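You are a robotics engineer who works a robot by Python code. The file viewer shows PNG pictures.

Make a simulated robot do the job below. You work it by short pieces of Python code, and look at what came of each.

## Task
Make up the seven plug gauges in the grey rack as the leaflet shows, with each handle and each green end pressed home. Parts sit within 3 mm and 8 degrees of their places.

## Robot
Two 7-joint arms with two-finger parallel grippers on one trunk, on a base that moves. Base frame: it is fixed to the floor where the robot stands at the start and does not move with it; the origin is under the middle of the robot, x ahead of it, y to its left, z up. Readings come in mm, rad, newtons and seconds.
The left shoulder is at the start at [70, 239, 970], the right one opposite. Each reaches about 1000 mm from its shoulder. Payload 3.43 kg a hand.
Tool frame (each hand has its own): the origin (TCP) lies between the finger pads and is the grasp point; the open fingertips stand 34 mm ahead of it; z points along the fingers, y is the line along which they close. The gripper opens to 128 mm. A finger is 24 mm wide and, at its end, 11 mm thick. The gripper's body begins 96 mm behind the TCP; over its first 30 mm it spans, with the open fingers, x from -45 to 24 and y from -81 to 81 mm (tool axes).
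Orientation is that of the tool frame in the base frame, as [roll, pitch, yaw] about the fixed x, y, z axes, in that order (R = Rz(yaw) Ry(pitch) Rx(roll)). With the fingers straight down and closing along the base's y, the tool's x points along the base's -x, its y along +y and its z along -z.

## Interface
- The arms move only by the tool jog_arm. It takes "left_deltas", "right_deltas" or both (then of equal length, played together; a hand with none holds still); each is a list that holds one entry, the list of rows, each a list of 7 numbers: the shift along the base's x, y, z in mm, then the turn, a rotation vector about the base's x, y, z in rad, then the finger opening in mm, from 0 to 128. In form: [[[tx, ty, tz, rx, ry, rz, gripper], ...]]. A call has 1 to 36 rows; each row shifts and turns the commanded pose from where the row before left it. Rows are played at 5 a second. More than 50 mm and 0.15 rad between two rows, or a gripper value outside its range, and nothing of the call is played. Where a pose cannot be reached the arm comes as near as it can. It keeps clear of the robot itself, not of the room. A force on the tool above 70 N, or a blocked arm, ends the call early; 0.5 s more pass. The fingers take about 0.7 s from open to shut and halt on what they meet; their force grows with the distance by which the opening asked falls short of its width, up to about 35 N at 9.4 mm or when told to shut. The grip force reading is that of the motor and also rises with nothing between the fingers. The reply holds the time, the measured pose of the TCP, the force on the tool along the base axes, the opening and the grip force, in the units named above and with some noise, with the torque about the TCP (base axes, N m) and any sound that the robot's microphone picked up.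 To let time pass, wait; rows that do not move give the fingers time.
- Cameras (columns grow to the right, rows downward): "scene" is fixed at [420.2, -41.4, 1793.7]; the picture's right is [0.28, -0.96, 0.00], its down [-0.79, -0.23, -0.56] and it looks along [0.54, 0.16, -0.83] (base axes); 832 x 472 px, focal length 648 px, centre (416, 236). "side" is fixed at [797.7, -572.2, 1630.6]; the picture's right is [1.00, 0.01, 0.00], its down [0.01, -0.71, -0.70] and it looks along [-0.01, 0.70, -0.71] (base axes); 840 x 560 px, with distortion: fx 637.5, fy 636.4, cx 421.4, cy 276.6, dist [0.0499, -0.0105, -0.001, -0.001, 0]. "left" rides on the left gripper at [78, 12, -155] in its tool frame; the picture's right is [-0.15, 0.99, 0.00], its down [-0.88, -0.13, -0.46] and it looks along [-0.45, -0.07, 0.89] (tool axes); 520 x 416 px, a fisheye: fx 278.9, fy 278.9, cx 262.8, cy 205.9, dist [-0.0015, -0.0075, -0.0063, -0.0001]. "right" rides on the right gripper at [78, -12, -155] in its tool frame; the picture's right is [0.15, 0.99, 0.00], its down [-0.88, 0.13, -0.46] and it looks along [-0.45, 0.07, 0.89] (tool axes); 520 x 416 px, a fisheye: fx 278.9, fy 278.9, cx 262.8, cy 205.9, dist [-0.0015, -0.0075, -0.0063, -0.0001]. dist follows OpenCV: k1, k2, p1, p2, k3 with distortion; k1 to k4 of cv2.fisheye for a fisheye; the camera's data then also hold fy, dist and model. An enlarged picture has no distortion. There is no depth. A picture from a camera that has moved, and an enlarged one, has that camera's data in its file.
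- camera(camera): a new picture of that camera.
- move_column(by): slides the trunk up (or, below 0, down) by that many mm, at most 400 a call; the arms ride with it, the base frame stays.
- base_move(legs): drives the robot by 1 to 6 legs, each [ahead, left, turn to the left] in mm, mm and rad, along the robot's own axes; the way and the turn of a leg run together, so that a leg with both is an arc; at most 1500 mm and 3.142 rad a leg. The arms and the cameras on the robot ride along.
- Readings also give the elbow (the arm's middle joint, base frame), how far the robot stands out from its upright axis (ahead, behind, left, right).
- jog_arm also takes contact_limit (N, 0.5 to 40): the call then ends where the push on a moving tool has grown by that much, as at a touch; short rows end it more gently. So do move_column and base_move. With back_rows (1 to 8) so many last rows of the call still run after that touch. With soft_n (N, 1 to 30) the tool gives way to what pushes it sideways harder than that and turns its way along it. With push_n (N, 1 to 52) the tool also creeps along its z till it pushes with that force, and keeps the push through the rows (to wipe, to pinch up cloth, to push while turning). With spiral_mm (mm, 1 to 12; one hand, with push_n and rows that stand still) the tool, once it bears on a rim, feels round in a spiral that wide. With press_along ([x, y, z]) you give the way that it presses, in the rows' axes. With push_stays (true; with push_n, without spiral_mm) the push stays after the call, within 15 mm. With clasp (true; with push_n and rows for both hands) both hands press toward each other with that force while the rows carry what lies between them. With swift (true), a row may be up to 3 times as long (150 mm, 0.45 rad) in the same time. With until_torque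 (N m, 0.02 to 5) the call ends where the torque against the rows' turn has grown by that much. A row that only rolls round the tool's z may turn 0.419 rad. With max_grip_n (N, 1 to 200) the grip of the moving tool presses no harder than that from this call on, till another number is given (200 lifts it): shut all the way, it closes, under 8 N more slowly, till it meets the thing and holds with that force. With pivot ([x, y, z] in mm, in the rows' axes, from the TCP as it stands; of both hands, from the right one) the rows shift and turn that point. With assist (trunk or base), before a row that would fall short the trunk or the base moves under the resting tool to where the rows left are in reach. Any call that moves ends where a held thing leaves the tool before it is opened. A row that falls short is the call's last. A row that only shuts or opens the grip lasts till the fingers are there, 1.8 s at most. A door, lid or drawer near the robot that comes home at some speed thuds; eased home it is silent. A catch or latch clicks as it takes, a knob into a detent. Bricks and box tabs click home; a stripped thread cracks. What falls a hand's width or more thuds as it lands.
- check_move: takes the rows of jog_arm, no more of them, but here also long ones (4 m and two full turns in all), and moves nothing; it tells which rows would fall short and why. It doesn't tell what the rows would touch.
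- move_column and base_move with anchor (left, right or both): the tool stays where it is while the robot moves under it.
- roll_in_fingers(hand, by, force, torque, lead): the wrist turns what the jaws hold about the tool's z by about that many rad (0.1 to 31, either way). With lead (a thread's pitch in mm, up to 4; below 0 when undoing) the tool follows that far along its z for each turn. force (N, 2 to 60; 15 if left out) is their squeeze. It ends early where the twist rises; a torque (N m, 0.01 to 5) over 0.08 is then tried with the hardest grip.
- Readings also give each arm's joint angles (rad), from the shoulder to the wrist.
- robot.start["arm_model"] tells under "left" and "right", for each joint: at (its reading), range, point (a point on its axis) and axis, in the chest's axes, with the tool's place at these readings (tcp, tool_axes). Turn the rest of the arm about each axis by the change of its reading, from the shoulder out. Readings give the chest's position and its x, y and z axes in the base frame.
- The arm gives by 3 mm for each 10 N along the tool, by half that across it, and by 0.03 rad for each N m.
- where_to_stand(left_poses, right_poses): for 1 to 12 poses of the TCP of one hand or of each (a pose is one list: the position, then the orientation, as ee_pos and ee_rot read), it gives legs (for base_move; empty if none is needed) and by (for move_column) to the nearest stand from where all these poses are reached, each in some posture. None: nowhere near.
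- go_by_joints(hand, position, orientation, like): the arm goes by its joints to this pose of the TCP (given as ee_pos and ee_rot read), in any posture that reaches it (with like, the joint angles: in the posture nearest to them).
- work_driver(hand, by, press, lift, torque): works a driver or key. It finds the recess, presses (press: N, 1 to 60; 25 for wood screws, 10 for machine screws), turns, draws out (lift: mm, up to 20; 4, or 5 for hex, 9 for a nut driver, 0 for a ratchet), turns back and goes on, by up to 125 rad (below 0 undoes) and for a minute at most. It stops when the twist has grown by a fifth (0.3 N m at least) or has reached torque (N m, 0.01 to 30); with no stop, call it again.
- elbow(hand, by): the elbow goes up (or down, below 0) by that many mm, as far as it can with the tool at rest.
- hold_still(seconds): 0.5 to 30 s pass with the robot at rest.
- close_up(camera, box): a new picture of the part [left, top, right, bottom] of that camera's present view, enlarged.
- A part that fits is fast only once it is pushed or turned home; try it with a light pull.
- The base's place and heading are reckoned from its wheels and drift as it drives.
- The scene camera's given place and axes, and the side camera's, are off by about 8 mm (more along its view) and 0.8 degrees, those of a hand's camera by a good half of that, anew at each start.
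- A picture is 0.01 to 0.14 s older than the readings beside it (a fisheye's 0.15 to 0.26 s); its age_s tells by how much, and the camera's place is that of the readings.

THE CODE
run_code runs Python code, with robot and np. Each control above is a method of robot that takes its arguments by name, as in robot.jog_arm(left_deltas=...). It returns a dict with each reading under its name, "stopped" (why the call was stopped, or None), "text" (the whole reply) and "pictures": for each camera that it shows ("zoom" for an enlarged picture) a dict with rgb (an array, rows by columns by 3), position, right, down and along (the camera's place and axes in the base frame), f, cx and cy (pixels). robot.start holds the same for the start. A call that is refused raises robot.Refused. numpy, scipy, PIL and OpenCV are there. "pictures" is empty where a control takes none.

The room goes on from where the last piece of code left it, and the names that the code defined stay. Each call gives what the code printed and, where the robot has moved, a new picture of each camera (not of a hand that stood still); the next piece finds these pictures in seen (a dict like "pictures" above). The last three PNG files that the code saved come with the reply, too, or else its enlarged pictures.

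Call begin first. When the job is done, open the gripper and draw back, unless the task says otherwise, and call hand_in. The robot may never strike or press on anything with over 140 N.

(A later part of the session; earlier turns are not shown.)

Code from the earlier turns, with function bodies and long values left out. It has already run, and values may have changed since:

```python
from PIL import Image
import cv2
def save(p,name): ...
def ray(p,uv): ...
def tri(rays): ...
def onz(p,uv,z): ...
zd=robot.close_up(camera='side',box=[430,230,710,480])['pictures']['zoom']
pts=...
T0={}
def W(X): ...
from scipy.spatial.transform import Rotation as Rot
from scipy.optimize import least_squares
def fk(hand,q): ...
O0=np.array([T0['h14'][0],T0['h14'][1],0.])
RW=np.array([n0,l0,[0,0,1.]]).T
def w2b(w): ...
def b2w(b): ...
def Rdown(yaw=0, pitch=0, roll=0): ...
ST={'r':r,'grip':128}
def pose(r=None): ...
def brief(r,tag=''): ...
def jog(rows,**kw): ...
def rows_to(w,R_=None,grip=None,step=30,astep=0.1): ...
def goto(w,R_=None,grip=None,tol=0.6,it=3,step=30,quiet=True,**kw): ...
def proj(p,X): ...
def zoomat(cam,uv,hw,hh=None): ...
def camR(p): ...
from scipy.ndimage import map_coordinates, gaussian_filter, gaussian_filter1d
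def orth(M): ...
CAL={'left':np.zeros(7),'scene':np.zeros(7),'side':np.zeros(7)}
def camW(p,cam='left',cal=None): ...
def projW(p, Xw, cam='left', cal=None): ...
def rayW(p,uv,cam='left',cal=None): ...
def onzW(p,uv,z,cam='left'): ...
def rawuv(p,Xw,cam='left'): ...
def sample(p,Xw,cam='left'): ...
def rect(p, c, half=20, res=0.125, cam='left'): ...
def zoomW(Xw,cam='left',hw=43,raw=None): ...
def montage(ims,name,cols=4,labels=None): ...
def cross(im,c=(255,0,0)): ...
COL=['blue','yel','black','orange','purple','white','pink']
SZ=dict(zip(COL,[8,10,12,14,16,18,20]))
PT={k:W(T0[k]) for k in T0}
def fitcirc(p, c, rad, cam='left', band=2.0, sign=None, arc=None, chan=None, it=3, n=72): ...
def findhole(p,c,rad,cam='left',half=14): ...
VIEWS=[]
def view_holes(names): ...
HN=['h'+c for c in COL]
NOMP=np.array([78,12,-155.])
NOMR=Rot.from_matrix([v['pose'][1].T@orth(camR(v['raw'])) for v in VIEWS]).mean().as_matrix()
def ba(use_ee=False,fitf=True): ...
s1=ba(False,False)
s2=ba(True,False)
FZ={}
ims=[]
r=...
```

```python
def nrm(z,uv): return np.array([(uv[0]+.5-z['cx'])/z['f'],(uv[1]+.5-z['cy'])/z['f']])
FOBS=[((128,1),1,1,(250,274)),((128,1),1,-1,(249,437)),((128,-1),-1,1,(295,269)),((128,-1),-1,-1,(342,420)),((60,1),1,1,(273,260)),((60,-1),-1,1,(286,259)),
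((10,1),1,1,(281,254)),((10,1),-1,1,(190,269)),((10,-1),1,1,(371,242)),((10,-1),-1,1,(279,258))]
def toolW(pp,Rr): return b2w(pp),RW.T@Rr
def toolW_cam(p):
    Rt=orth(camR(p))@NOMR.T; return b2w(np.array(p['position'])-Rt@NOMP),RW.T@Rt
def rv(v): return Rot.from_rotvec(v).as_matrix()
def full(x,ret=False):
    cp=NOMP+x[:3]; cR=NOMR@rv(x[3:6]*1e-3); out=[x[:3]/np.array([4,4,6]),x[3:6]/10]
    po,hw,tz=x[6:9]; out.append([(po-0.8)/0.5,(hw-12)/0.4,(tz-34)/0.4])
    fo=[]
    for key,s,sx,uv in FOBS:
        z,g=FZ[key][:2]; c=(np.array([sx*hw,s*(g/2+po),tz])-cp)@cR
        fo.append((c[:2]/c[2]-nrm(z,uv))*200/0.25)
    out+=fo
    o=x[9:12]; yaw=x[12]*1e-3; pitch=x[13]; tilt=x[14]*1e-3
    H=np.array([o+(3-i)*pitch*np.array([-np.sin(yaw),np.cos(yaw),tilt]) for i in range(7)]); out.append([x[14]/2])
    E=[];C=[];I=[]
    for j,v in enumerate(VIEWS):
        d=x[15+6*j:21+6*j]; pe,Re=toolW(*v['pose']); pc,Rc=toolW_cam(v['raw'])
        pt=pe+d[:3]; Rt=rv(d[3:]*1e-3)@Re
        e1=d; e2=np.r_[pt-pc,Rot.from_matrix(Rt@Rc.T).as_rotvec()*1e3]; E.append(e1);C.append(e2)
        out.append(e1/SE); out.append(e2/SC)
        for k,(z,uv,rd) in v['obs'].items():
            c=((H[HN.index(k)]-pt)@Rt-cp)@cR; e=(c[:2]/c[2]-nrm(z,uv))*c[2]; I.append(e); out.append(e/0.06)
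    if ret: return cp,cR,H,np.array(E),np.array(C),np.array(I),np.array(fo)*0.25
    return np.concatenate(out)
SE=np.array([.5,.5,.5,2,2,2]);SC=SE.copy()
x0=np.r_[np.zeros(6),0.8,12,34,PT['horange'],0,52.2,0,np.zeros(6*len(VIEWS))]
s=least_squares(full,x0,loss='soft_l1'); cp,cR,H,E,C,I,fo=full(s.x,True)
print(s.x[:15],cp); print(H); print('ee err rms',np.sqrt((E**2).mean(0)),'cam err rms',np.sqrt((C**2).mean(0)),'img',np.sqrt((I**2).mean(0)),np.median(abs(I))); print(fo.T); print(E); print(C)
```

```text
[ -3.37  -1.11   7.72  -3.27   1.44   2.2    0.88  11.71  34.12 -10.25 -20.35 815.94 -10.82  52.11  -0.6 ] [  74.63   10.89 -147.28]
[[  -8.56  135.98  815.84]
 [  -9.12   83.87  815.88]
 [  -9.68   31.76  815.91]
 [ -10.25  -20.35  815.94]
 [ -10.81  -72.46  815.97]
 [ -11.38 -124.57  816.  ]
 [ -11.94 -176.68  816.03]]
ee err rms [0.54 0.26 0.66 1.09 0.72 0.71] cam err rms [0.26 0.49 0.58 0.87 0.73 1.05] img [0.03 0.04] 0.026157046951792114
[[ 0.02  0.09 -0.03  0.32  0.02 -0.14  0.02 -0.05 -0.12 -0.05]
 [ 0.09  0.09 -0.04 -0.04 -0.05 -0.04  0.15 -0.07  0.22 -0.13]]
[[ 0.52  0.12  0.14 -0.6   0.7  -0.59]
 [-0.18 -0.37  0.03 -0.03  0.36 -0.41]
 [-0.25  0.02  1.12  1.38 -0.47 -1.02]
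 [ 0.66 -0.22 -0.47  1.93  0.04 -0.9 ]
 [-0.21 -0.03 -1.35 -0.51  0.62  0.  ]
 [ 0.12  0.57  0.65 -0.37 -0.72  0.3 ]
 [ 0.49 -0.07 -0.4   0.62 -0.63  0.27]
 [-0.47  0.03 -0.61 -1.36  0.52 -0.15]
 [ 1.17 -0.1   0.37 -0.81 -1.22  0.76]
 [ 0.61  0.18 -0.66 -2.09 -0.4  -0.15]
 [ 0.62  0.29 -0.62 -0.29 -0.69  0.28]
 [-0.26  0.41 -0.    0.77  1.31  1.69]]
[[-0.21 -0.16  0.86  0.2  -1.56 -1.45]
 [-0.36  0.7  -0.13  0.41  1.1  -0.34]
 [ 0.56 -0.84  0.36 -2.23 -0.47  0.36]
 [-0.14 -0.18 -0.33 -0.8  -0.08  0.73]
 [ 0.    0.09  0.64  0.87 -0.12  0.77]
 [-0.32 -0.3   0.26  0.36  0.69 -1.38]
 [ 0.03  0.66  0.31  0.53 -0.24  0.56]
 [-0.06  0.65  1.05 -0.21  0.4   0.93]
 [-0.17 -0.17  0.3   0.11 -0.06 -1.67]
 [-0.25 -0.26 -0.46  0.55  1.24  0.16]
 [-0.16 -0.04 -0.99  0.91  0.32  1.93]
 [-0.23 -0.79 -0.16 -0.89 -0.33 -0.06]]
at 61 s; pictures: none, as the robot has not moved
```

```python
CP,CR=cp.copy(),cR.copy()
RWold,O0old=RW.copy(),O0.copy()
O0=w2b([s.x[9],s.x[10],0]); RW=RWold@rv([0,0,s.x[12]*1e-3]); PITCH=s.x[13]; ZR=815.9
for k in list(PT): PT[k]=b2w(O0old+RWold@PT[k])
for i,k in enumerate(HN): PT[k]=np.array([0,(3-i)*PITCH,ZR])
R0=np.array([[-1,0,0],[0,1,0],[0,0,-1.]])
def meanR(Rs): return Rot.from_matrix(np.array(Rs)).mean().as_matrix()
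class Snap:
    def __init__(s,r=None):
        r=r or ST['r']
        s.raw=robot.camera(camera='left')['pictures']['left']
        pe,Re=toolW(*pose(r)); pc,Rc=toolW_cam(s.raw)
        s.p=(pe+pc)/2; s.R=meanR([Re,Rc]); s.p0,s.R0=s.p.copy(),s.R.copy(); s.z={}
    def cam(s): return s.p+s.R@CP, s.R@CR
    def uv(s,X):
        o,Rc=s.cam(); c=(np.array(X,float)-o)@Rc; p=s.raw
        K=np.array([[p['f'],0,p['cx']],[0,p['fy'],p['cy']],[0,0,1.]])
        return cv2.fisheye.projectPoints(c.reshape(1,1,3),np.zeros(3),np.zeros(3),K,np.array(p['dist'],float))[0].ravel()
    def zoom(s,X,hw=43):
        z=dict(zoomat('left',s.uv(X),hw)); z['snap']=s; return z
    def tool(s,X): return (np.array(X)-s.p)@s.R
    def world(s,x): return s.p+s.R@np.array(x,float)
    def pnp(s,obs,sig=0.07):
        # obs: list of (X, zoom, uv)
        def res(d):
            p=s.p0+d[:3]; R_=rv(d[3:]*1e-3)@s.R0; out=[d/np.array([.4,.4,.45,.9,.9,.9])]
            for X,z,uv in obs:
                c=((X-p)@R_-CP)@CR; out.append((c[:2]/c[2]-nrm(z,uv))*c[2]/sig)
            return np.concatenate(out)
        q=least_squares(res,np.zeros(6),loss='soft_l1'); s.p=s.p0+q.x[:3]; s.R=rv(q.x[3:]*1e-3)@s.R0; s.err=np.sqrt(np.mean(q.fun[6:]**2))*sig if obs else 0; s.n=len(obs)
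    def holes(s,names=None):
        obs=[]
        for k in names or HN:
            uv=s.uv(PT[k])
            if not(30<uv[0]<490 and 20<uv[1]<280): continue
            z=s.zoom(PT[k]); rad=SZ[k[1:]]/2+0.25
            c,rd,q=fitcirc(z,PT[k],rad,sign=1)
            if q>0.85 and abs(rd-rad)<0.25: obs.append((PT[k],z,projW(z,c)[0]))
        return obs
    def tilt(s): return np.degrees(Rot.from_matrix(s.R@R0.T).as_rotvec())
FIX={}
def camW(p,cam='left',cal=None):
    if 'snap' in p:
        o,Rc=p['snap'].cam(); return o,Rc,p['f']
    c=CAL[cam] if cal is None else cal
    Rc=RW.T@orth(camR(p)); o=b2w(p['position'])
    return o+Rc@c[:3], Rc@Rot.from_rotvec(c[3:6]).as_matrix(), p['f']*(1+c[6])
def step(d,rot=(0,0,0),grip=None,n=None,hold=0,**kw):
    d=np.array(d,float); rot=np.array(rot,float)
    n=n or int(max(1,np.ceil(np.linalg.norm(d)/30),np.ceil(np.linalg.norm(rot)/0.1)))
    g=ST['grip'] if grip is None else grip
    return jog([list(RW@d/n)+list(RW@rot/n)+[g]]*n+[[0]*6+[g]]*hold,**kw)
r=goto([0,0,890],grip=40,it=0)
prev=None
for d in ([0,0,0],[0.5,0,0],[0.5,0,0],[-0.5,0,0],[0,0.5,0],[0,-1,0],[0,0,-10],[0,0,-10],[20,0,0],[-20,0,0],[0,0,20],[0,0,0]):
    r=step(d); S=Snap(); S.pnp(S.holes()); tip=S.world([0,0,45])
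    print(d,'tip',tip,'moved',(tip-prev) if prev is not None else None,'read-pnp',S.p0-S.p,'tilt',S.tilt(),S.n,round(S.err,2)); prev=tip
Image.new('RGB',(8,8)).save('a.png')
```

```text
[0, 0, 0] tip [  0.59   0.53 844.47] moved None read-pnp [0.23 0.06 1.27] tilt [ 0.08 -0.22  0.08] 7 0.03
[0.5, 0, 0] tip [  0.59   0.54 844.48] moved [-0.01  0.    0.01] read-pnp [-0.15  1.13 -0.53] tilt [ 0.08 -0.28  0.1 ] 7 0.02
[0.5, 0, 0] tip [  0.7    1.35 843.57] moved [ 0.11  0.81 -0.92] read-pnp [0.77 0.02 0.58] tilt [ 0.08 -0.19  0.08] 7 0.02
[-0.5, 0, 0] tip [  1.67   1.02 843.65] moved [ 0.98 -0.33  0.08] read-pnp [-1.15 -0.79  0.38] tilt [ 0.08 -0.29  0.1 ] 7 0.03
[0, 0.5, 0] tip [  0.59   0.96 843.67] moved [-1.08 -0.06  0.01] read-pnp [-0.1  -0.6   0.47] tilt [ 0.09 -0.29  0.09] 7 0.03
[0, -1, 0] tip [  0.82   1.5  843.84] moved [0.23 0.55 0.17] read-pnp [ 0.44 -1.23  0.47] tilt [ 0.09 -0.24  0.09] 7 0.03
[0, 0, -10] tip [  1.28   0.26 838.34] moved [ 0.46 -1.25 -5.5 ] read-pnp [-0.35 -0.01 -3.57] tilt [ 0.09 -0.25  0.1 ] 7 0.02
[0, 0, -10] tip [  0.51   0.08 827.79] moved [ -0.77  -0.17 -10.55] read-pnp [-0.98 -0.21 -3.01] tilt [ 0.07 -0.26  0.09] 4 0.01
[20, 0, 0] tip [ 18.23  -0.68 825.46] moved [17.72 -0.77 -2.33] read-pnp [ 1.9  -0.04  0.69] tilt [ 0.09 -0.14  0.08] 7 0.02
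[-20, 0, 0] tip [  0.69  -0.49 824.39] moved [-17.54   0.19  -1.07] read-pnp [0. 0. 0.] tilt [ 0.09 -0.43  0.07] 0 0
[0, 0, 20] tip [  1.81  -0.15 844.56] moved [ 1.13  0.34 20.17] read-pnp [-0.68 -0.12  0.48] tilt [ 0.06 -0.27  0.09] 7 0.01
[0, 0, 0] tip [  1.49  -0.38 844.95] moved [-0.32 -0.23  0.39] read-pnp [-0.59 -0.04  0.3 ] tilt [ 0.06 -0.27  0.1 ] 7 0.02
at 69 s; pictures: scene, left, side, a.png
```

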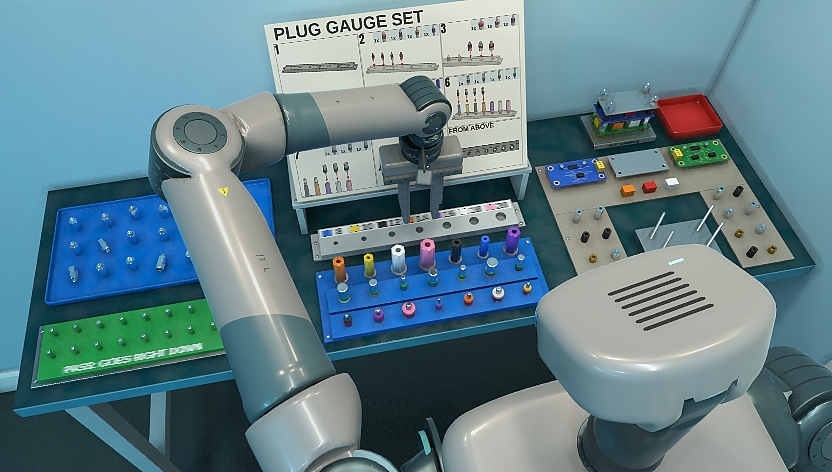

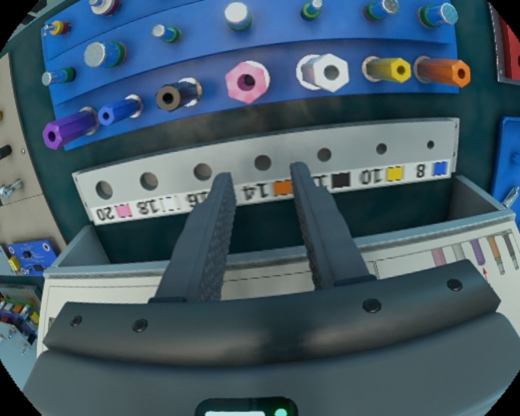

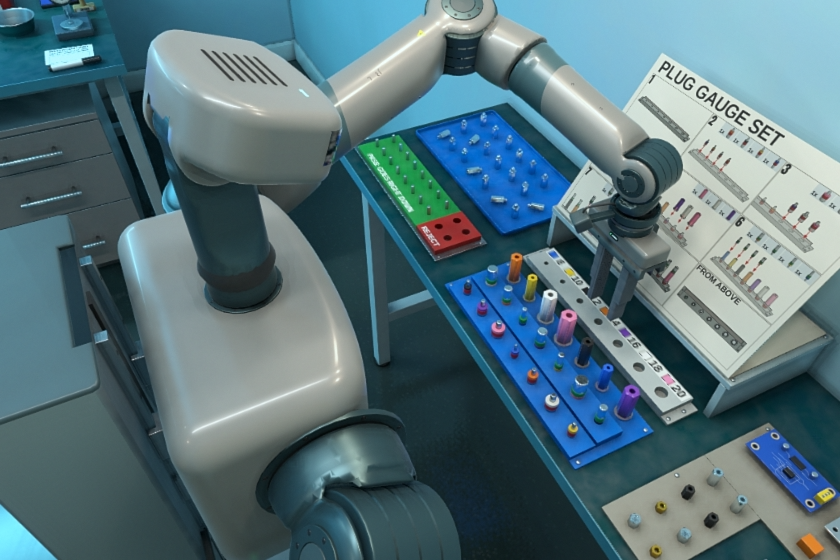

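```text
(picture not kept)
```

```python
def rest(t=0.5):
    r=robot.hold_still(seconds=t); ST['r']=r; return r
prev=None
for d in ([0,0,0],[0,0,0],[0.5,0,0],[0.5,0,0],[-0.5,0,0],[-0.5,0,0],[0,0.5,0],[0,0.5,0],[0,-1,0],[0,0,-10],[0,0,-10],[20,0,0],[-20,0,0],[0,0,20],[0,0,0]):
    r=step(d); rest(0.8); S=Snap(); S.pnp(S.holes()); tip=S.world([0,0,45])
    print(d,'tip',tip,'moved',(tip-prev) if prev is not None else None,'read-pnp',S.p0-S.p,'tilt',S.tilt(),S.n,round(S.err,2)); prev=tip
Image.new('RGB',(8,8)).save('a.png')
```

```text
[0, 0, 0] tip [  1.26  -0.54 844.96] moved None read-pnp [-0.32  0.11  0.08] tilt [ 0.07 -0.27  0.08] 7 0.02
[0, 0, 0] tip [  1.27  -0.52 844.99] moved [0.02 0.03 0.03] read-pnp [-0.34  0.09  0.1 ] tilt [ 0.08 -0.27  0.08] 7 0.02
[0.5, 0, 0] tip [  1.27  -0.52 844.99] moved [-0.   -0.01  0.  ] read-pnp [-0.34  0.1   0.1 ] tilt [ 0.07 -0.27  0.08] 7 0.02
[0.5, 0, 0] tip [  1.4    0.27 845.06] moved [0.13 0.79 0.07] read-pnp [ 0.42 -0.25  0.38] tilt [ 0.09 -0.26  0.09] 7 0.02
[-0.5, 0, 0] tip [  1.42   0.24 845.04] moved [ 0.02 -0.03 -0.03] read-pnp [ 0.44 -0.23  0.41] tilt [ 0.1  -0.26  0.1 ] 7 0.02
[-0.5, 0, 0] tip [  1.33   0.06 844.06] moved [-0.09 -0.18 -0.98] read-pnp [ 0.35 -0.27 -0.3 ] tilt [ 0.08 -0.31  0.08] 7 0.02
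[0, 0.5, 0] tip [  1.47   0.87 844.15] moved [0.14 0.8  0.09] read-pnp [-0.45  0.38 -0.26] tilt [ 0.08 -0.23  0.09] 7 0.02
[0, 0.5, 0] tip [  0.63   1.89 844.23] moved [-0.84  1.02  0.08] read-pnp [0.34 0.22 0.45] tilt [ 0.08 -0.29  0.1 ] 7 0.02
[0, -1, 0] tip [  0.38   0.69 844.29] moved [-0.25 -1.19  0.06] read-pnp [-0.03  0.26  0.15] tilt [ 0.08 -0.23  0.09] 7 0.02
[0, 0, -10] tip [  1.14   0.24 834.67] moved [ 0.76 -0.45 -9.63] read-pnp [-0.91 -0.56  0.72] tilt [ 0.06 -0.26  0.08] 7 0.02
[0, 0, -10] tip [  1.12  -0.04 823.89] moved [ -0.02  -0.29 -10.78] read-pnp [ 0.28 -0.5  -0.07] tilt [ 0.08 -0.28  0.09] 7 0.02
[20, 0, 0] tip [ 20.29  -0.25 824.15] moved [19.17 -0.21  0.26] read-pnp [-0.27  0.46  0.96] tilt [ 0.11 -0.25  0.1 ] 7 0.03
[-20, 0, 0] tip [  1.13  -0.35 824.18] moved [-19.16  -0.1    0.03] read-pnp [-0.25 -0.14 -0.49] tilt [ 0.07 -0.3   0.1 ] 7 0.02
[0, 0, 20] tip [  1.02  -0.87 845.36] moved [-0.11 -0.51 21.18] read-pnp [-0.31  0.41  0.63] tilt [ 0.05 -0.27  0.08] 7 0.03
[0, 0, 0] tip [  1.01  -0.85 845.31] moved [-0.01  0.01 -0.05] read-pnp [-0.29  0.4   0.63] tilt [ 0.05 -0.27  0.08] 7 0.03
at 88 s; pictures: scene, side, a.png
```

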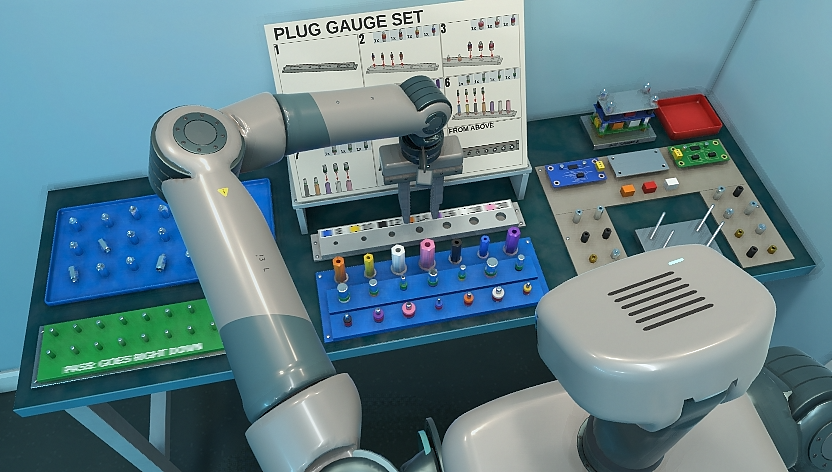

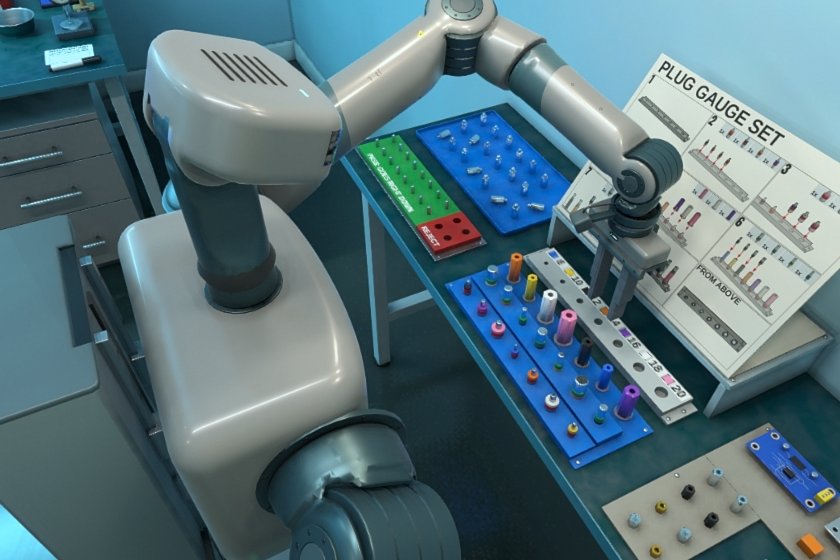

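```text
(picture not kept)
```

```python
for k in T0:
    if k[0] in 'HGR':
        w=W(T0[k]); PT[k]=np.array([(w[0]-0.5)*0.985-0.033*(w[2]-792),w[1]*0.985,(w[2]-792.1-0.0092*w[1]+0.033*w[0])*0.985+815.9])
PN=[a+c for a in 'HGR' for c in COL]
def visible(S,X):
    uv=S.uv(X); return 25<uv[0]<495 and 15<uv[1]<280
MV=[]
step([0,0,40],grip=128)
for w in ([-30,130,930],[-95,130,930],[-95,0,930],[-30,0,930],[-30,-130,930],[-95,-130,930]):
    goto(w,it=0); rest(0.6); S=Snap(); S.pnp(S.holes()); print(w,S.n,round(S.err,2),S.p0-S.p)
    for k in PN:
        if visible(S,PT[k]-[0,0,10]): S.z[k]=S.zoom(PT[k]-[0,0,10])
    MV.append(S)
ims=[];lb=[]
for k in ['Hblue','Hpink','Gblue','Gpink','Rblue','Rpink']:
    for j,S in enumerate(MV):
        ims.append(cross(rect(S.z[k],PT[k],20,0.2)) if k in S.z else np.zeros((200,200,3),np.uint8)); lb.append(k+str(j))
montage(ims,'a.png',6,lb)
```

```text
[-30, 130, 930] 6 0.02 [0.22 0.26 0.4 ]
[-95, 130, 930] 5 0.03 [-0.06  0.01 -0.64]
[-95, 0, 930] 5 0.03 [-0.52  0.44  0.65]
[-30, 0, 930] 5 0.02 [-0.23 -0.2  -0.42]
[-30, -130, 930] 6 0.02 [ 0.42  1.31 -0.03]
[-95, -130, 930] 5 0.02 [ 0.12  0.98 -0.03]
at 101 s; pictures: scene, left, side, a.png
```

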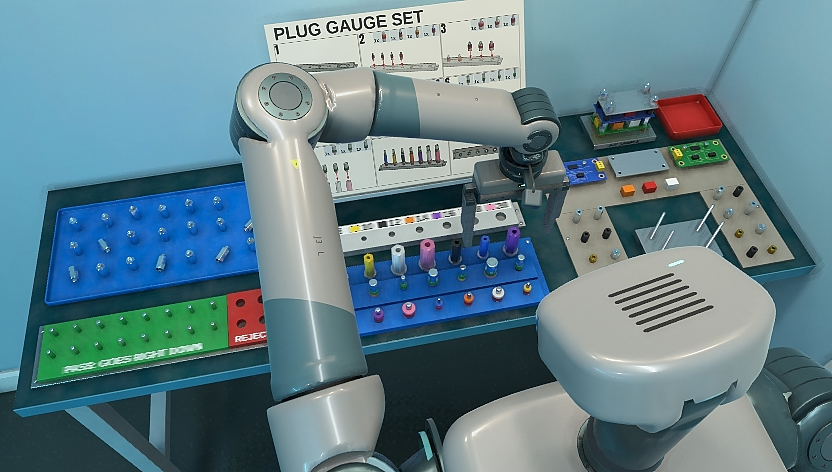

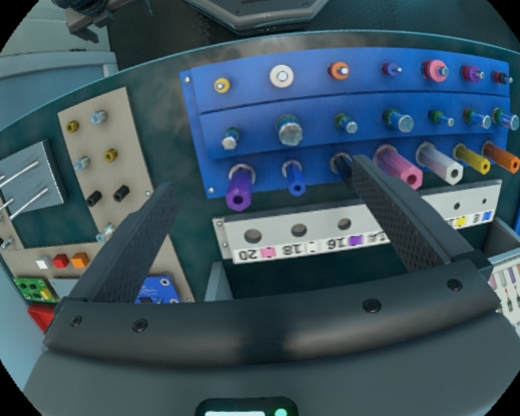

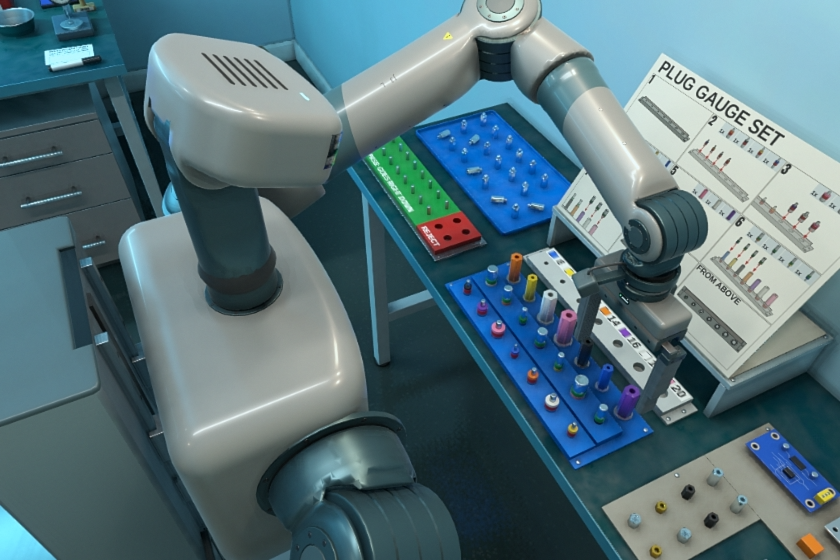

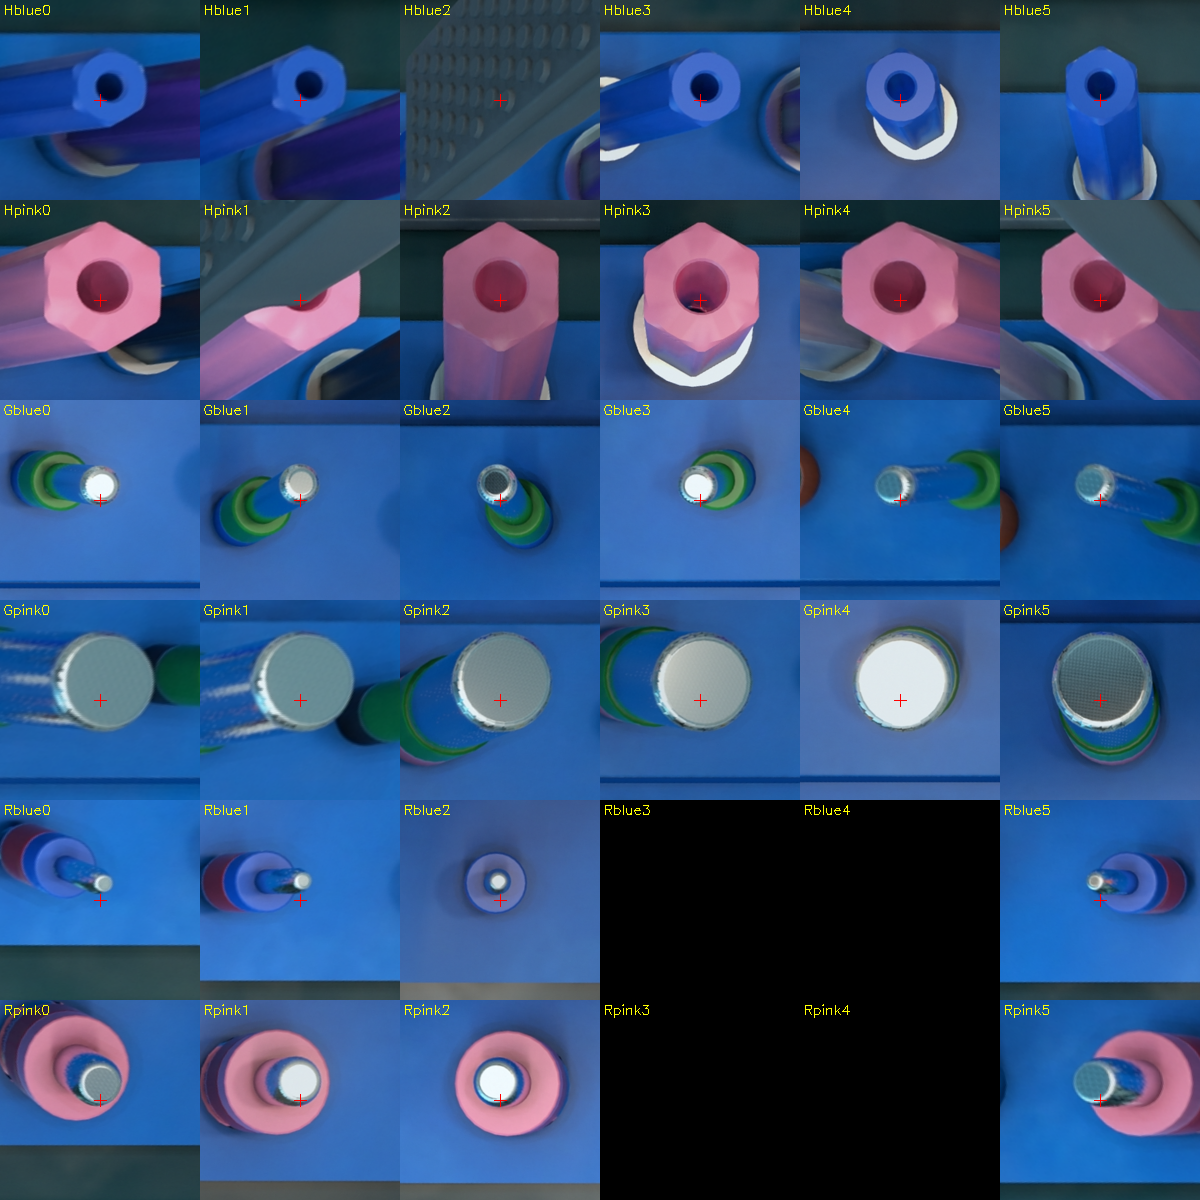

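```python
from scipy.optimize import minimize
def prep(z,sig=1.2):
    if 'G' not in z:
        im=np.asarray(z['rgb'],np.float32)
        z['G']=(np.stack([gaussian_filter(im[:,:,k],sig,order=(0,1)) for k in range(3)]),np.stack([gaussian_filter(im[:,:,k],sig,order=(1,0)) for k in range(3)]))
    return z['G']
def escore(z,c,rad,a,cam='left'):
    Gx,Gy=prep(z); U=np.stack([np.cos(a),np.sin(a),0*a],1); Tn=np.stack([-np.sin(a),np.cos(a),0*a],1)
    uv=projW(z,c+U*rad,cam); t=projW(z,c+U*rad+Tn*0.1,cam)-uv; t/=np.linalg.norm(t,axis=1)[:,None]
    g=np.stack([map_coordinates(Gx[k],[uv[:,1],uv[:,0]],order=1)*t[:,1]-map_coordinates(Gy[k],[uv[:,1],uv[:,0]],order=1)*t[:,0] for k in range(3)])
    return np.sqrt(np.linalg.norm(g,axis=0)).mean()
A48=np.linspace(0,2*np.pi,48,endpoint=False)
def mvfit(zs,c,rad,dz=(-1.5,0,1.5),dr=(0,),dxy=(0,)):
    f=lambda x:-sum(escore(z,x[:3],x[3],A48) for z in zs)
    st=[np.r_[c+np.array([a,b,d]),rad+e] for a in dxy for b in dxy for d in dz for e in dr]
    st.sort(key=f); best=None
    for x0 in st[:2]:
        q=minimize(f,x0,method='Nelder-Mead',options={'initial_simplex':np.vstack([x0,x0+np.diag([.4,.4,.6,.2])]),'xatol':0.02,'fatol':0.002})
        if best is None or q.fun<best.fun: best=q
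    return best.x[:3],best.x[3],-best.fun/len(zs)
MAP={}
for k in PN:
    c=k[1:]; d=SZ[c]; zs=[S.z[k] for S in MV if k in S.z]
    if k[0]=='H': c0=PT[k]+[3,0,1]; rad=2.7+(d-8)*2.5/12
    if k[0]=='G': c0=PT[k]+[3.3,0,1]; rad=d/2-1
    if k[0]=='R': c0=PT[k]+[3.5,0,-9]; rad=max(6,d/2+1)
    X,rd,sc=mvfit(zs,c0,rad,dz=(-2,-1,0,1,2),dr=(-.4,0,.4),dxy=(-.6,0,.6)); MAP[k]=(X,rd); print(k,X,round(rd,2),round(sc,2),len(zs))
    if k[0]=='R':
        X2,rd,sc=mvfit(zs,X+[0,0,10],1.5+(d-8)*2.2/12,dz=(-3,-2,-1,0,1,2,3),dr=(-.4,0,.4)); MAP['T'+c]=(X2,rd); print('   shank top',X2,round(rd,2),round(sc,2))
```

```text
Hblue [ -69.14 -104.18  854.59] 2.79 4.91 6
Hyel [-69.15 104.22 856.57] 3.17 4.71 6
Hblack [-69.19 -52.05 858.54] 3.63 3.89 6
Horange [-69.1  156.34 860.61] 3.97 5.36 4
Hpurple [ -69.15 -156.3   862.61] 4.38 5.62 5
Hwhite [-69.16  52.13 864.65] 4.77 5.71 6
Hpink [-69.15   0.04 866.61] 5.16 5.03 6
Gblue [-117.32   52.16  852.85] 3.19 5.02 6
Gyel [-117.24  -52.02  853.  ] 4.22 5.07 6
Gblack [-117.27 -156.29  852.96] 5.22 5.14 5
Gorange [-116.76  104.41  852.43] 6.65 4.75 6
Gpurple [-117.24    0.09  852.99] 7.22 4.95 6
Gwhite [-117.21  155.74  854.68] 7.71 4.98 4
Gpink [-117.29 -104.13  852.98] 9.2 5.05 6
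Rblue [-165.33    0.11  830.71] 6.12 4.35 4
   shank top [-165.5     0.13  843.79] 1.52 6.64
Ryel [-165.4  -156.23  831.25] 6.53 5.98 3
   shank top [-165.41 -156.3   843.84] 2.03 6.23
Rblack [-165.29  156.02  831.88] 6.83 4.78 2
   shank top [-165.51  156.42  844.79] 2.16 6.26
Rorange [-165.37  -52.06  830.98] 8.0 5.75 5
   shank top [-165.35  -51.8   844.14] 2.83 5.92
Rpurple [-165.27  104.31  830.79] 8.64 4.47 3
   shank top [-165.61  104.35  843.1 ] 2.97 5.7
Rwhite [-165.41 -104.21  831.02] 10.0 6.74 5
   shank top [-165.43 -104.11  843.84] 3.61 5.71
Rpink [-165.34   52.19  831.21] 10.97 6.03 4
   shank top [-165.65   52.24  843.4 ] 3.8 5.76
at 101 s; pictures: none, as the robot has not moved
```

```python
SLOT={'H':['orange','yel','white','pink','black','blue','purple'],'G':['white','orange','blue','purple','yel','pink','black'],'R':['black','purple','pink','blue','orange','white','yel']}
for a,nn in (('H',-69.15),('G',-117.27),('R',-165.38)):
    for j,c in enumerate(SLOT[a]):
        PT[a+c]=np.array([nn,(3-j)*PITCH+0.05,{'H':854.6+2*COL.index(c),'G':853.0,'R':843.8}[a]])
pts2={('h'+COL[(int(k[1:])-8)//2] if k[0]=='h' else k):v for k,v in pts.items() if k[0] in 'hHGR'}
for cam,z,j in (('scene',zs0 if 'zs0' in dir() else None,0),('side',zd,1)):
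    if z is None: z=robot.close_up(camera='scene',box=[300,190,560,350])['pictures']['zoom']
    f=lambda x:np.concatenate([projW(z,PT[k],cam,np.r_[x[:3],x[3:6]*1e-3,0])[0]-np.array(v[j]) for k,v in pts2.items()])
    q=least_squares(f,np.zeros(6),loss='soft_l1'); CAL[cam]=np.r_[q.x[:3],q.x[3:]*1e-3,0]; print(cam,q.x,np.sqrt(np.mean(q.fun**2)))
goto([-30,60,1000],it=0); rest(0.5)
RAWF={c:robot.camera(camera=c)['pictures'][c] for c in ('scene','side')}
def zoomF(cam,X,hw=None):
    hw=hw or {'scene':69,'side':70}[cam]; hh=hw*{'scene':472/832,'side':560/840}[cam]
    return zoomat(cam,rawuv(RAWF[cam],X,cam),hw,hh)
for cam in ('scene','side'):
    obs=[]
    for k in HN+['H'+c for c in COL]+['G'+c for c in COL]+['R'+c for c in COL]:
        d=SZ[k[1:]]; X=PT[k].copy()
        rad={'h':d/2+.25,'H':2.79+(d-8)*0.198,'G':d/2-0.8,'R':max(6,d/2+1)}[k[0]]
        if k[0]=='R': X[2]=831
        z=zoomF(cam,X); c,rd,q=fitcirc(z,X,rad,cam,band=0.9)
        if q>0.6 and abs(rd-rad)<0.3: obs.append((k,z,X,projW(z,c,cam)[0]))
    f=lambda x:np.concatenate([projW(z,X,cam,np.r_[x[:3],x[3:6]*1e-3,0])[0]-uv for k,z,X,uv in obs])
    x0=np.r_[CAL[cam][:3],CAL[cam][3:6]*1e3]
    q=least_squares(f,x0,loss='soft_l1',f_scale=0.3); CAL[cam]=np.r_[q.x[:3],q.x[3:]*1e-3,0]; print(cam,len(obs),q.x,np.sqrt(np.mean(q.fun**2)),z['f'])
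def elev(z,cam,c,rad,z0,z1,half=16,res=0.1,grid=5):
    # picture laid on the upright plane that touches the cylinder (radius rad) on the camera's side
    o=camW(z,cam)[0]; u=o[:2]-np.array(c[:2]); u/=np.linalg.norm(u); t=np.array([-u[1],u[0]])
    a=np.arange(-half,half,res); h=np.arange(z1,z0,-res); A,Hh=np.meshgrid(a,h)
    X=np.stack([c[0]+u[0]*rad+t[0]*A,c[1]+u[1]*rad+t[1]*A,Hh],-1); im=np.ascontiguousarray(sample(z,X,cam).astype(np.uint8))
    for zz in range(int(np.ceil(z0/grid))*grid,int(z1)+1,grid):
        y=int(round((z1-zz)/res)); cv2.line(im,(0,y),(14,y),(255,255,0),1); cv2.line(im,(im.shape[1]//2-3,y),(im.shape[1]//2+3,y),(255,255,0),1); cv2.putText(im,str(zz),(16,y+4),0,0.35,(255,255,0),1)
    return im
ims=[]
for k,rad in (('Rblue',6),('Rpink',11),('Gblue',6),('Gpink',11),('Hblue',8.4)):
    z=zoomF('side',PT[k]-[0,0,20]); ims.append(elev(z,'side',PT[k],rad,795,875,half=14,res=0.125))
montage(ims,'a.png',5)
```

```text
scene [ 9.02 -3.07 -6.32  5.99 10.22 11.2 ] 0.8015852708518435
side [10.24 -4.   -9.52 -6.37 -5.51 -1.64] 0.4381217214662824
scene 27 [ 8.53 -0.49 -5.47  8.21 10.74 10.85] 0.1424310952270015 3908.6
side 26 [ 4.05 -3.46 -9.8  -7.1  -0.36 -6.81] 0.14040503855963685 3833.6
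at 103 s; pictures: scene, left, side, a.png
```

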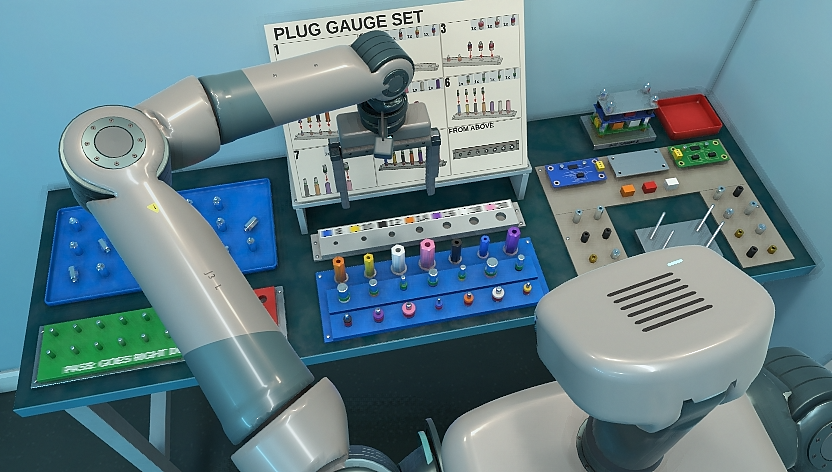

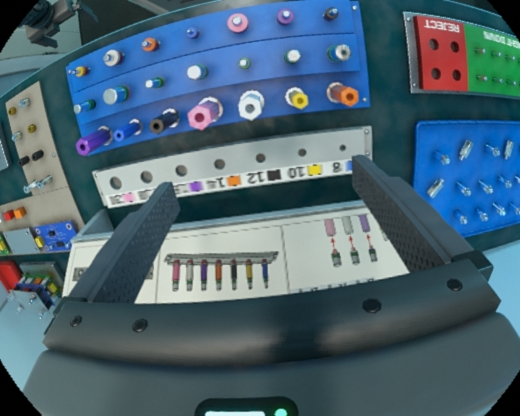

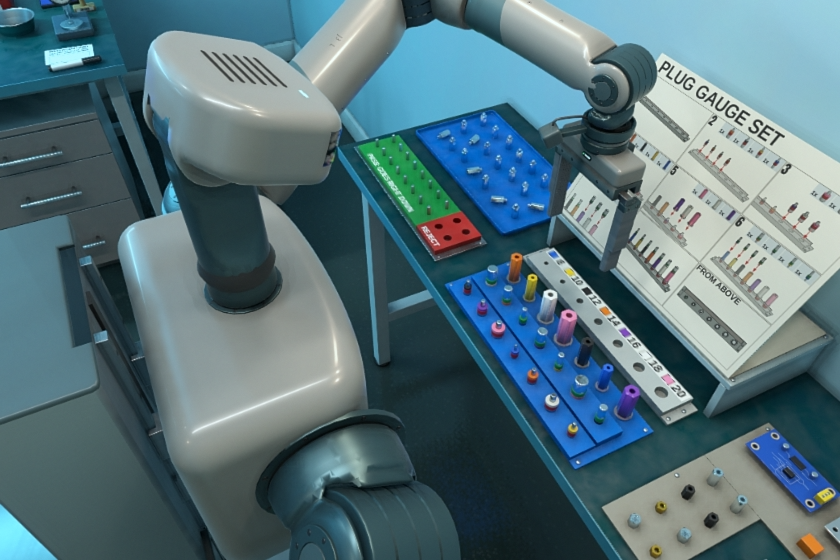

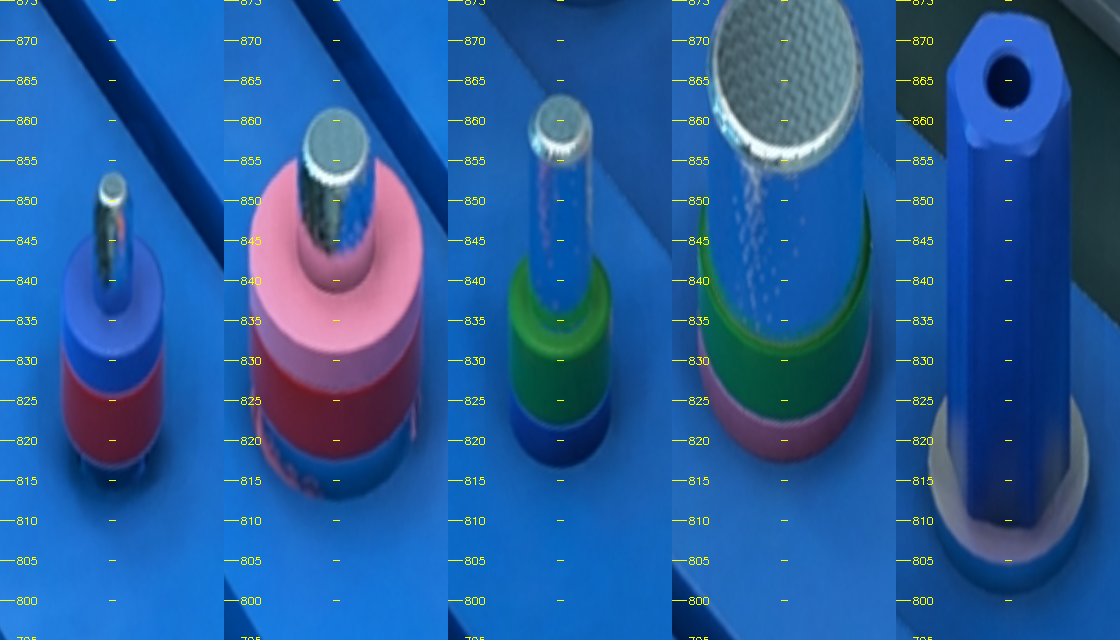

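```python
def rcol(c): return max(6,SZ[c]/2+1)
def rbore(c): return 2.79+(SZ[c]-8)*0.1975
LM={}
for c in COL:
    LM['h'+c]=(PT['h'+c],SZ[c]/2+0.25)
    LM['H'+c]=(PT['H'+c],rbore(c))
    LM['G'+c]=(PT['G'+c],SZ[c]/2-0.79)
    LM['R'+c]=(np.r_[PT['R'+c][:2],831.0],rcol(c))
def hidden(S,X,rad,g):
    # is the line of sight blocked by a finger (rough)
    x=S.tool(X)
    for t in np.linspace(0.3,1,15):
        q=CP+(x-CP)*t
        if -95<q[2]<35 and abs(q[0])<13+rad*t and g/2-rad*t*0.6<abs(q[1])<g/2+(13 if q[2]>-7 else 20)+rad*t*0.6: return True
    return False
def locate(nmax=6,wait=0.5,skip=()):
    if wait: rest(wait)
    S=Snap(); tip=S.world([0,0,40]); g=ST['r']['left_opening']; obs=[]; S.used=[]
    for k in sorted(LM,key=lambda k:np.linalg.norm(LM[k][0]-tip)):
        X,rad=LM[k]
        if k in skip or not visible(S,X) or hidden(S,X,rad,g): continue
        z=S.zoom(X); best=None
        cand=[X+np.array([a,b,0]) for a in (-1.2,-.6,0,.6,1.2) for b in (-1.2,-.6,0,.6,1.2)] if not obs else [X+np.array([a,b,0]) for a in (-.5,0,.5) for b in (-.5,0,.5)]
        c0=max(cand,key=lambda c:escore(z,c,rad,A48))
        c,rd,q=fitcirc(z,c0,rad,band=0.6,it=2)
        if q>0.7 and abs(rd-rad)<0.2:
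            obs.append((X,z,projW(z,c)[0])); S.used.append(k); S.pnp(obs)
        if len(obs)>=nmax: break
    S.pnp(obs); ST['S']=S; return S
def servo(target,xt=(0,0,0),tol=0.4,tolz=0.8,it=6,level=True,verbose=False,**kw):
    target=np.array(target,float)
    for i in range(it+1):
        S=locate(**kw); e=target-S.world(xt); t=np.radians(S.tilt())
        if verbose: print('  servo',e,S.tilt(),S.n,round(S.err,2))
        if (np.hypot(*e[:2])<tol and abs(e[2])<tolz and (not level or np.linalg.norm(t)<0.004)) or i==it: break
        rot=-t if (level and np.linalg.norm(t)>=0.003) else np.zeros(3)
        d=e-np.cross(rot,S.R@np.array(xt,float))
        step(d*(1 if np.linalg.norm(d)>2 else 0.7),rot)
    print('servo: err',e,'tilt',S.tilt(),'its',i,S.used,round(S.err,2)); return S
def force(r=None):
    r=r or ST['r']; return RW.T@np.array(r['left_contact_force'])
c='blue'; X=PT['R'+c]
goto([X[0],X[1],930],grip=2*rcol(c)+16,it=0)
goto([X[0],X[1],886],it=0)
S=servo([X[0],X[1],886],tol=0.6,verbose=True)
r=step([0,0,853.5-S.p[2]],contact_limit=6); brief(r)
S=servo([X[0],X[1],853.5],tol=0.5,verbose=True)
montage([S.zoom(X-[0,0,15])['rgb'],zoomF('side',X-[0,0,15])['rgb'][20:540,160:680]],'a.png',2)
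```

```text
servo [ 0.64  1.14 -0.51] [ 0.32  0.09 -0.23] 6 0.02
  servo [-0.51  0.42 -0.87] [ 0.31  0.09 -0.22] 6 0.04
  servo [ 0.45 -0.64 -0.  ] [-0.26 -0.3   0.3 ] 6 0.03
  servo [-0.49 -0.38 -0.32] [-0.14  0.24 -0.21] 6 0.04
  servo [0.26 0.75 0.28] [0.19 0.   0.1 ] 6 0.04
  servo [ 0.16 -0.08  0.05] [ 0.25 -0.01  0.15] 6 0.05
  servo [ 0.29 -0.2  -0.19] [-0.28  0.02  0.13] 6 0.04
servo: err [ 0.29 -0.2  -0.19] tilt [-0.28  0.02  0.13] its 6 ['Gpurple', 'Rpink', 'Rorange', 'Rpurple', 'Rwhite', 'Gorange'] 0.04
 w [-165.63    0.57  853.3 ] rot(deg) [-0.21 -0.    0.07] F [-0.58  0.4   0.3 ] M [0.03 0.02 0.02] open 28.5 gf 0.0 stop None
  servo [ 0.16  0.28 -0.53] [-0.22  0.02  0.14] 6 0.02
  servo [ 0.16  0.29 -0.56] [-0.22  0.01  0.14] 6 0.02
  servo [ 0.09 -0.33  0.18] [ 0.24  0.06 -0.37] 6 0.04
  servo [ 0.44  0.52 -0.33] [-0.14 -0.11 -0.04] 6 0.05
  servo [ 0.4  -0.35  0.44] [-0.14 -0.14 -0.04] 6 0.04
  servo [ 0.38 -0.37  0.44] [-0.14 -0.14 -0.05] 6 0.03
  servo [-0.68  0.3   0.21] [ 0.49  0.36 -0.03] 6 0.02
servo: err [-0.68  0.3   0.21] tilt [ 0.49  0.36 -0.03] its 6 ['Rorange', 'Rpink', 'Gpurple', 'Rwhite', 'Rpurple', 'Gpink'] 0.02
at 121 s; pictures: scene, left, side, a.png
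```

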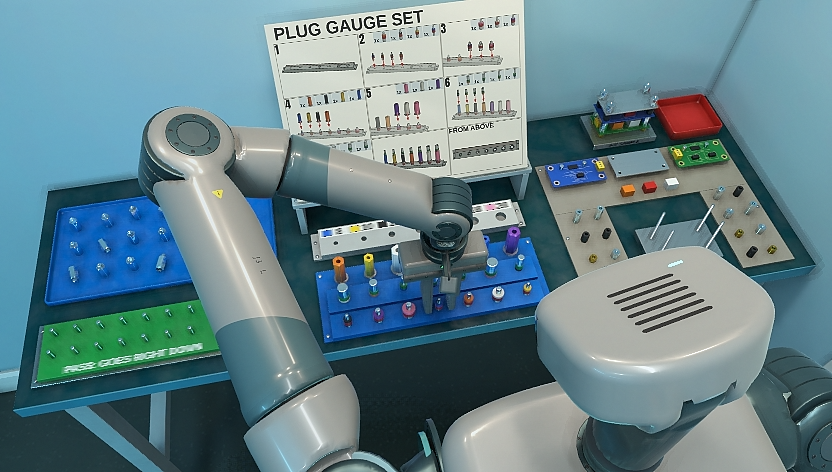

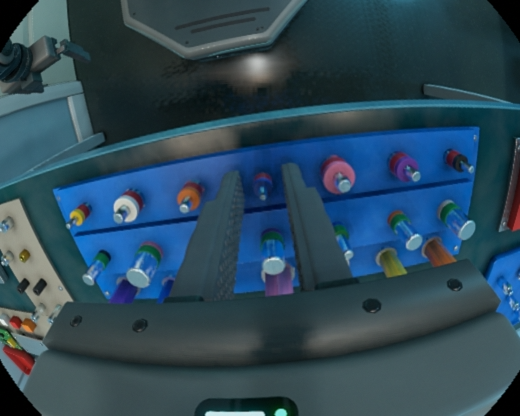

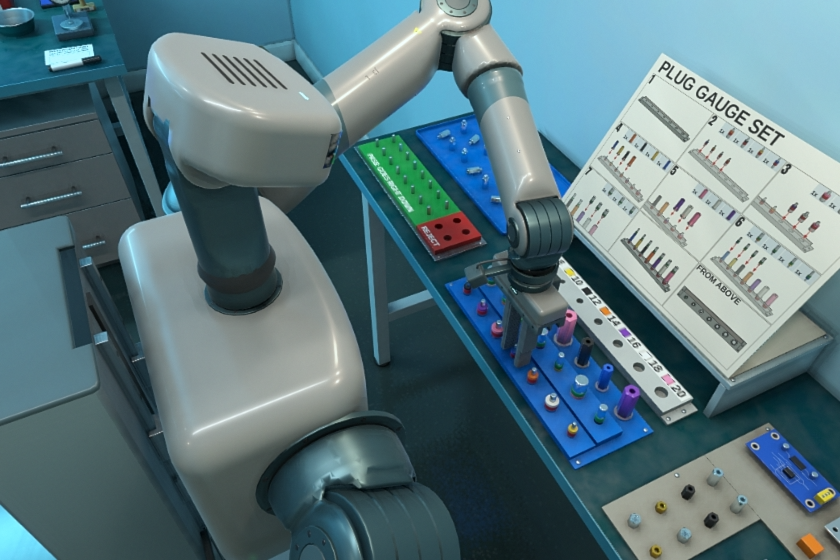

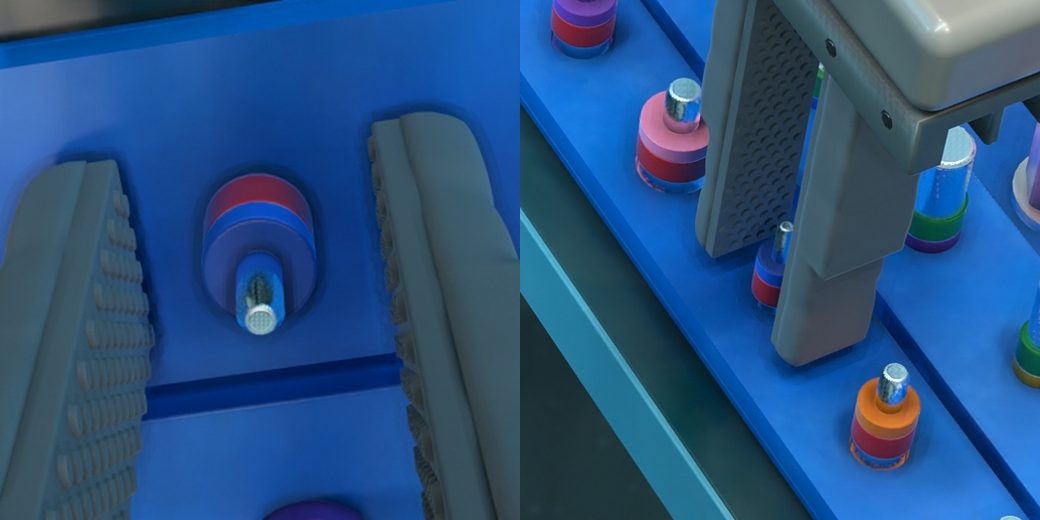

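```python
def servo(target,xt=(0,0,0),tol=0.45,tolz=0.9,it=6,tt=0.009,verbose=False,**kw):
    target=np.array(target,float)
    for i in range(it+1):
        S=locate(**kw); e=target-S.world(xt); t=np.radians(S.tilt())
        if verbose: print('  servo',e,S.tilt(),S.n,round(S.err,2))
        ok=np.linalg.norm(t)<tt
        if (np.hypot(*e[:2])<tol and abs(e[2])<tolz and ok) or i==it: break
        rot=np.zeros(3) if ok else -t*(0.6 if np.linalg.norm(t)<0.02 else 1)
        d=e-np.cross(rot,S.R@np.array(xt,float))
        step(d*(1 if np.linalg.norm(d)>2 else 0.7),rot)
    print('servo: err',e,'tilt',S.tilt(),'its',i,'n',S.n,round(S.err,2)); return S
def setgrip(g,n=3,**kw):
    return jog([[0]*6+[g]]*n,**kw)
LM.pop('Rblue')
r=setgrip(0,5); brief(r,'gripped')
S=locate(); X=PT['Rblue']
z=S.zoom(X-[0,0,15]); Xc=np.r_[X[:2],831]
ct,rd,q=fitcirc(z,X,1.52,band=0.6,it=2); print('shank top',ct,rd,q,'tool',S.tool(ct),S.tilt())
xt_top=S.tool(ct)
r=step([0,0,18],contact_limit=12); brief(r,'lift')
r=step([0,0,20]); S=locate(); z2=S.zoom(S.world(xt_top)-[0,0,15])
ct,rd,q=fitcirc(z2,S.world(xt_top),1.52,band=0.6,it=2); print('shank top',ct,rd,q,'tool',S.tool(ct),S.tilt())
Xn=S.world(xt_top); print('top z',Xn)
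e1=elev(zoomF('side',Xn-[0,0,20]),'side',Xn,4,Xn[2]-55,Xn[2]+10,half=14,res=0.125)
e2=elev(zoomF('scene',Xn-[0,0,20]),'scene',Xn,4,Xn[2]-55,Xn[2]+10,half=14,res=0.125)
montage([z2['rgb'],np.hstack([e1,e2])],'a.png',2)
```

```text
gripped w [-165.33   -0.59  853.1 ] rot(deg) [ 0.49  0.4  -0.05] F [-0.22  0.45  0.9 ] M [-0.02  0.04 -0.01] open 11.8 gf 34.9 stop None
shank top [-165.07   -0.42  843.8 ] 1.625008768138249 0.9166666666666666 tool [ 0.32 -0.03  9.65] [ 0.49  0.39 -0.05]
lift w [-164.07    0.34  872.5 ] rot(deg) [ 0.49  0.4  -0.05] F [-0.72 -0.53  0.  ] M [0.06 0.04 0.01] open 11.8 gf 35.3 stop None
shank top [-164.14   -0.44  882.44] 1.625410062238325 0.9027777777777778 tool [ 0.32 -0.03  9.65] [ 0.51  0.35 -0.01]
top z [-164.14   -0.43  882.44]
at 125 s; pictures: scene, left, side, a.png
```

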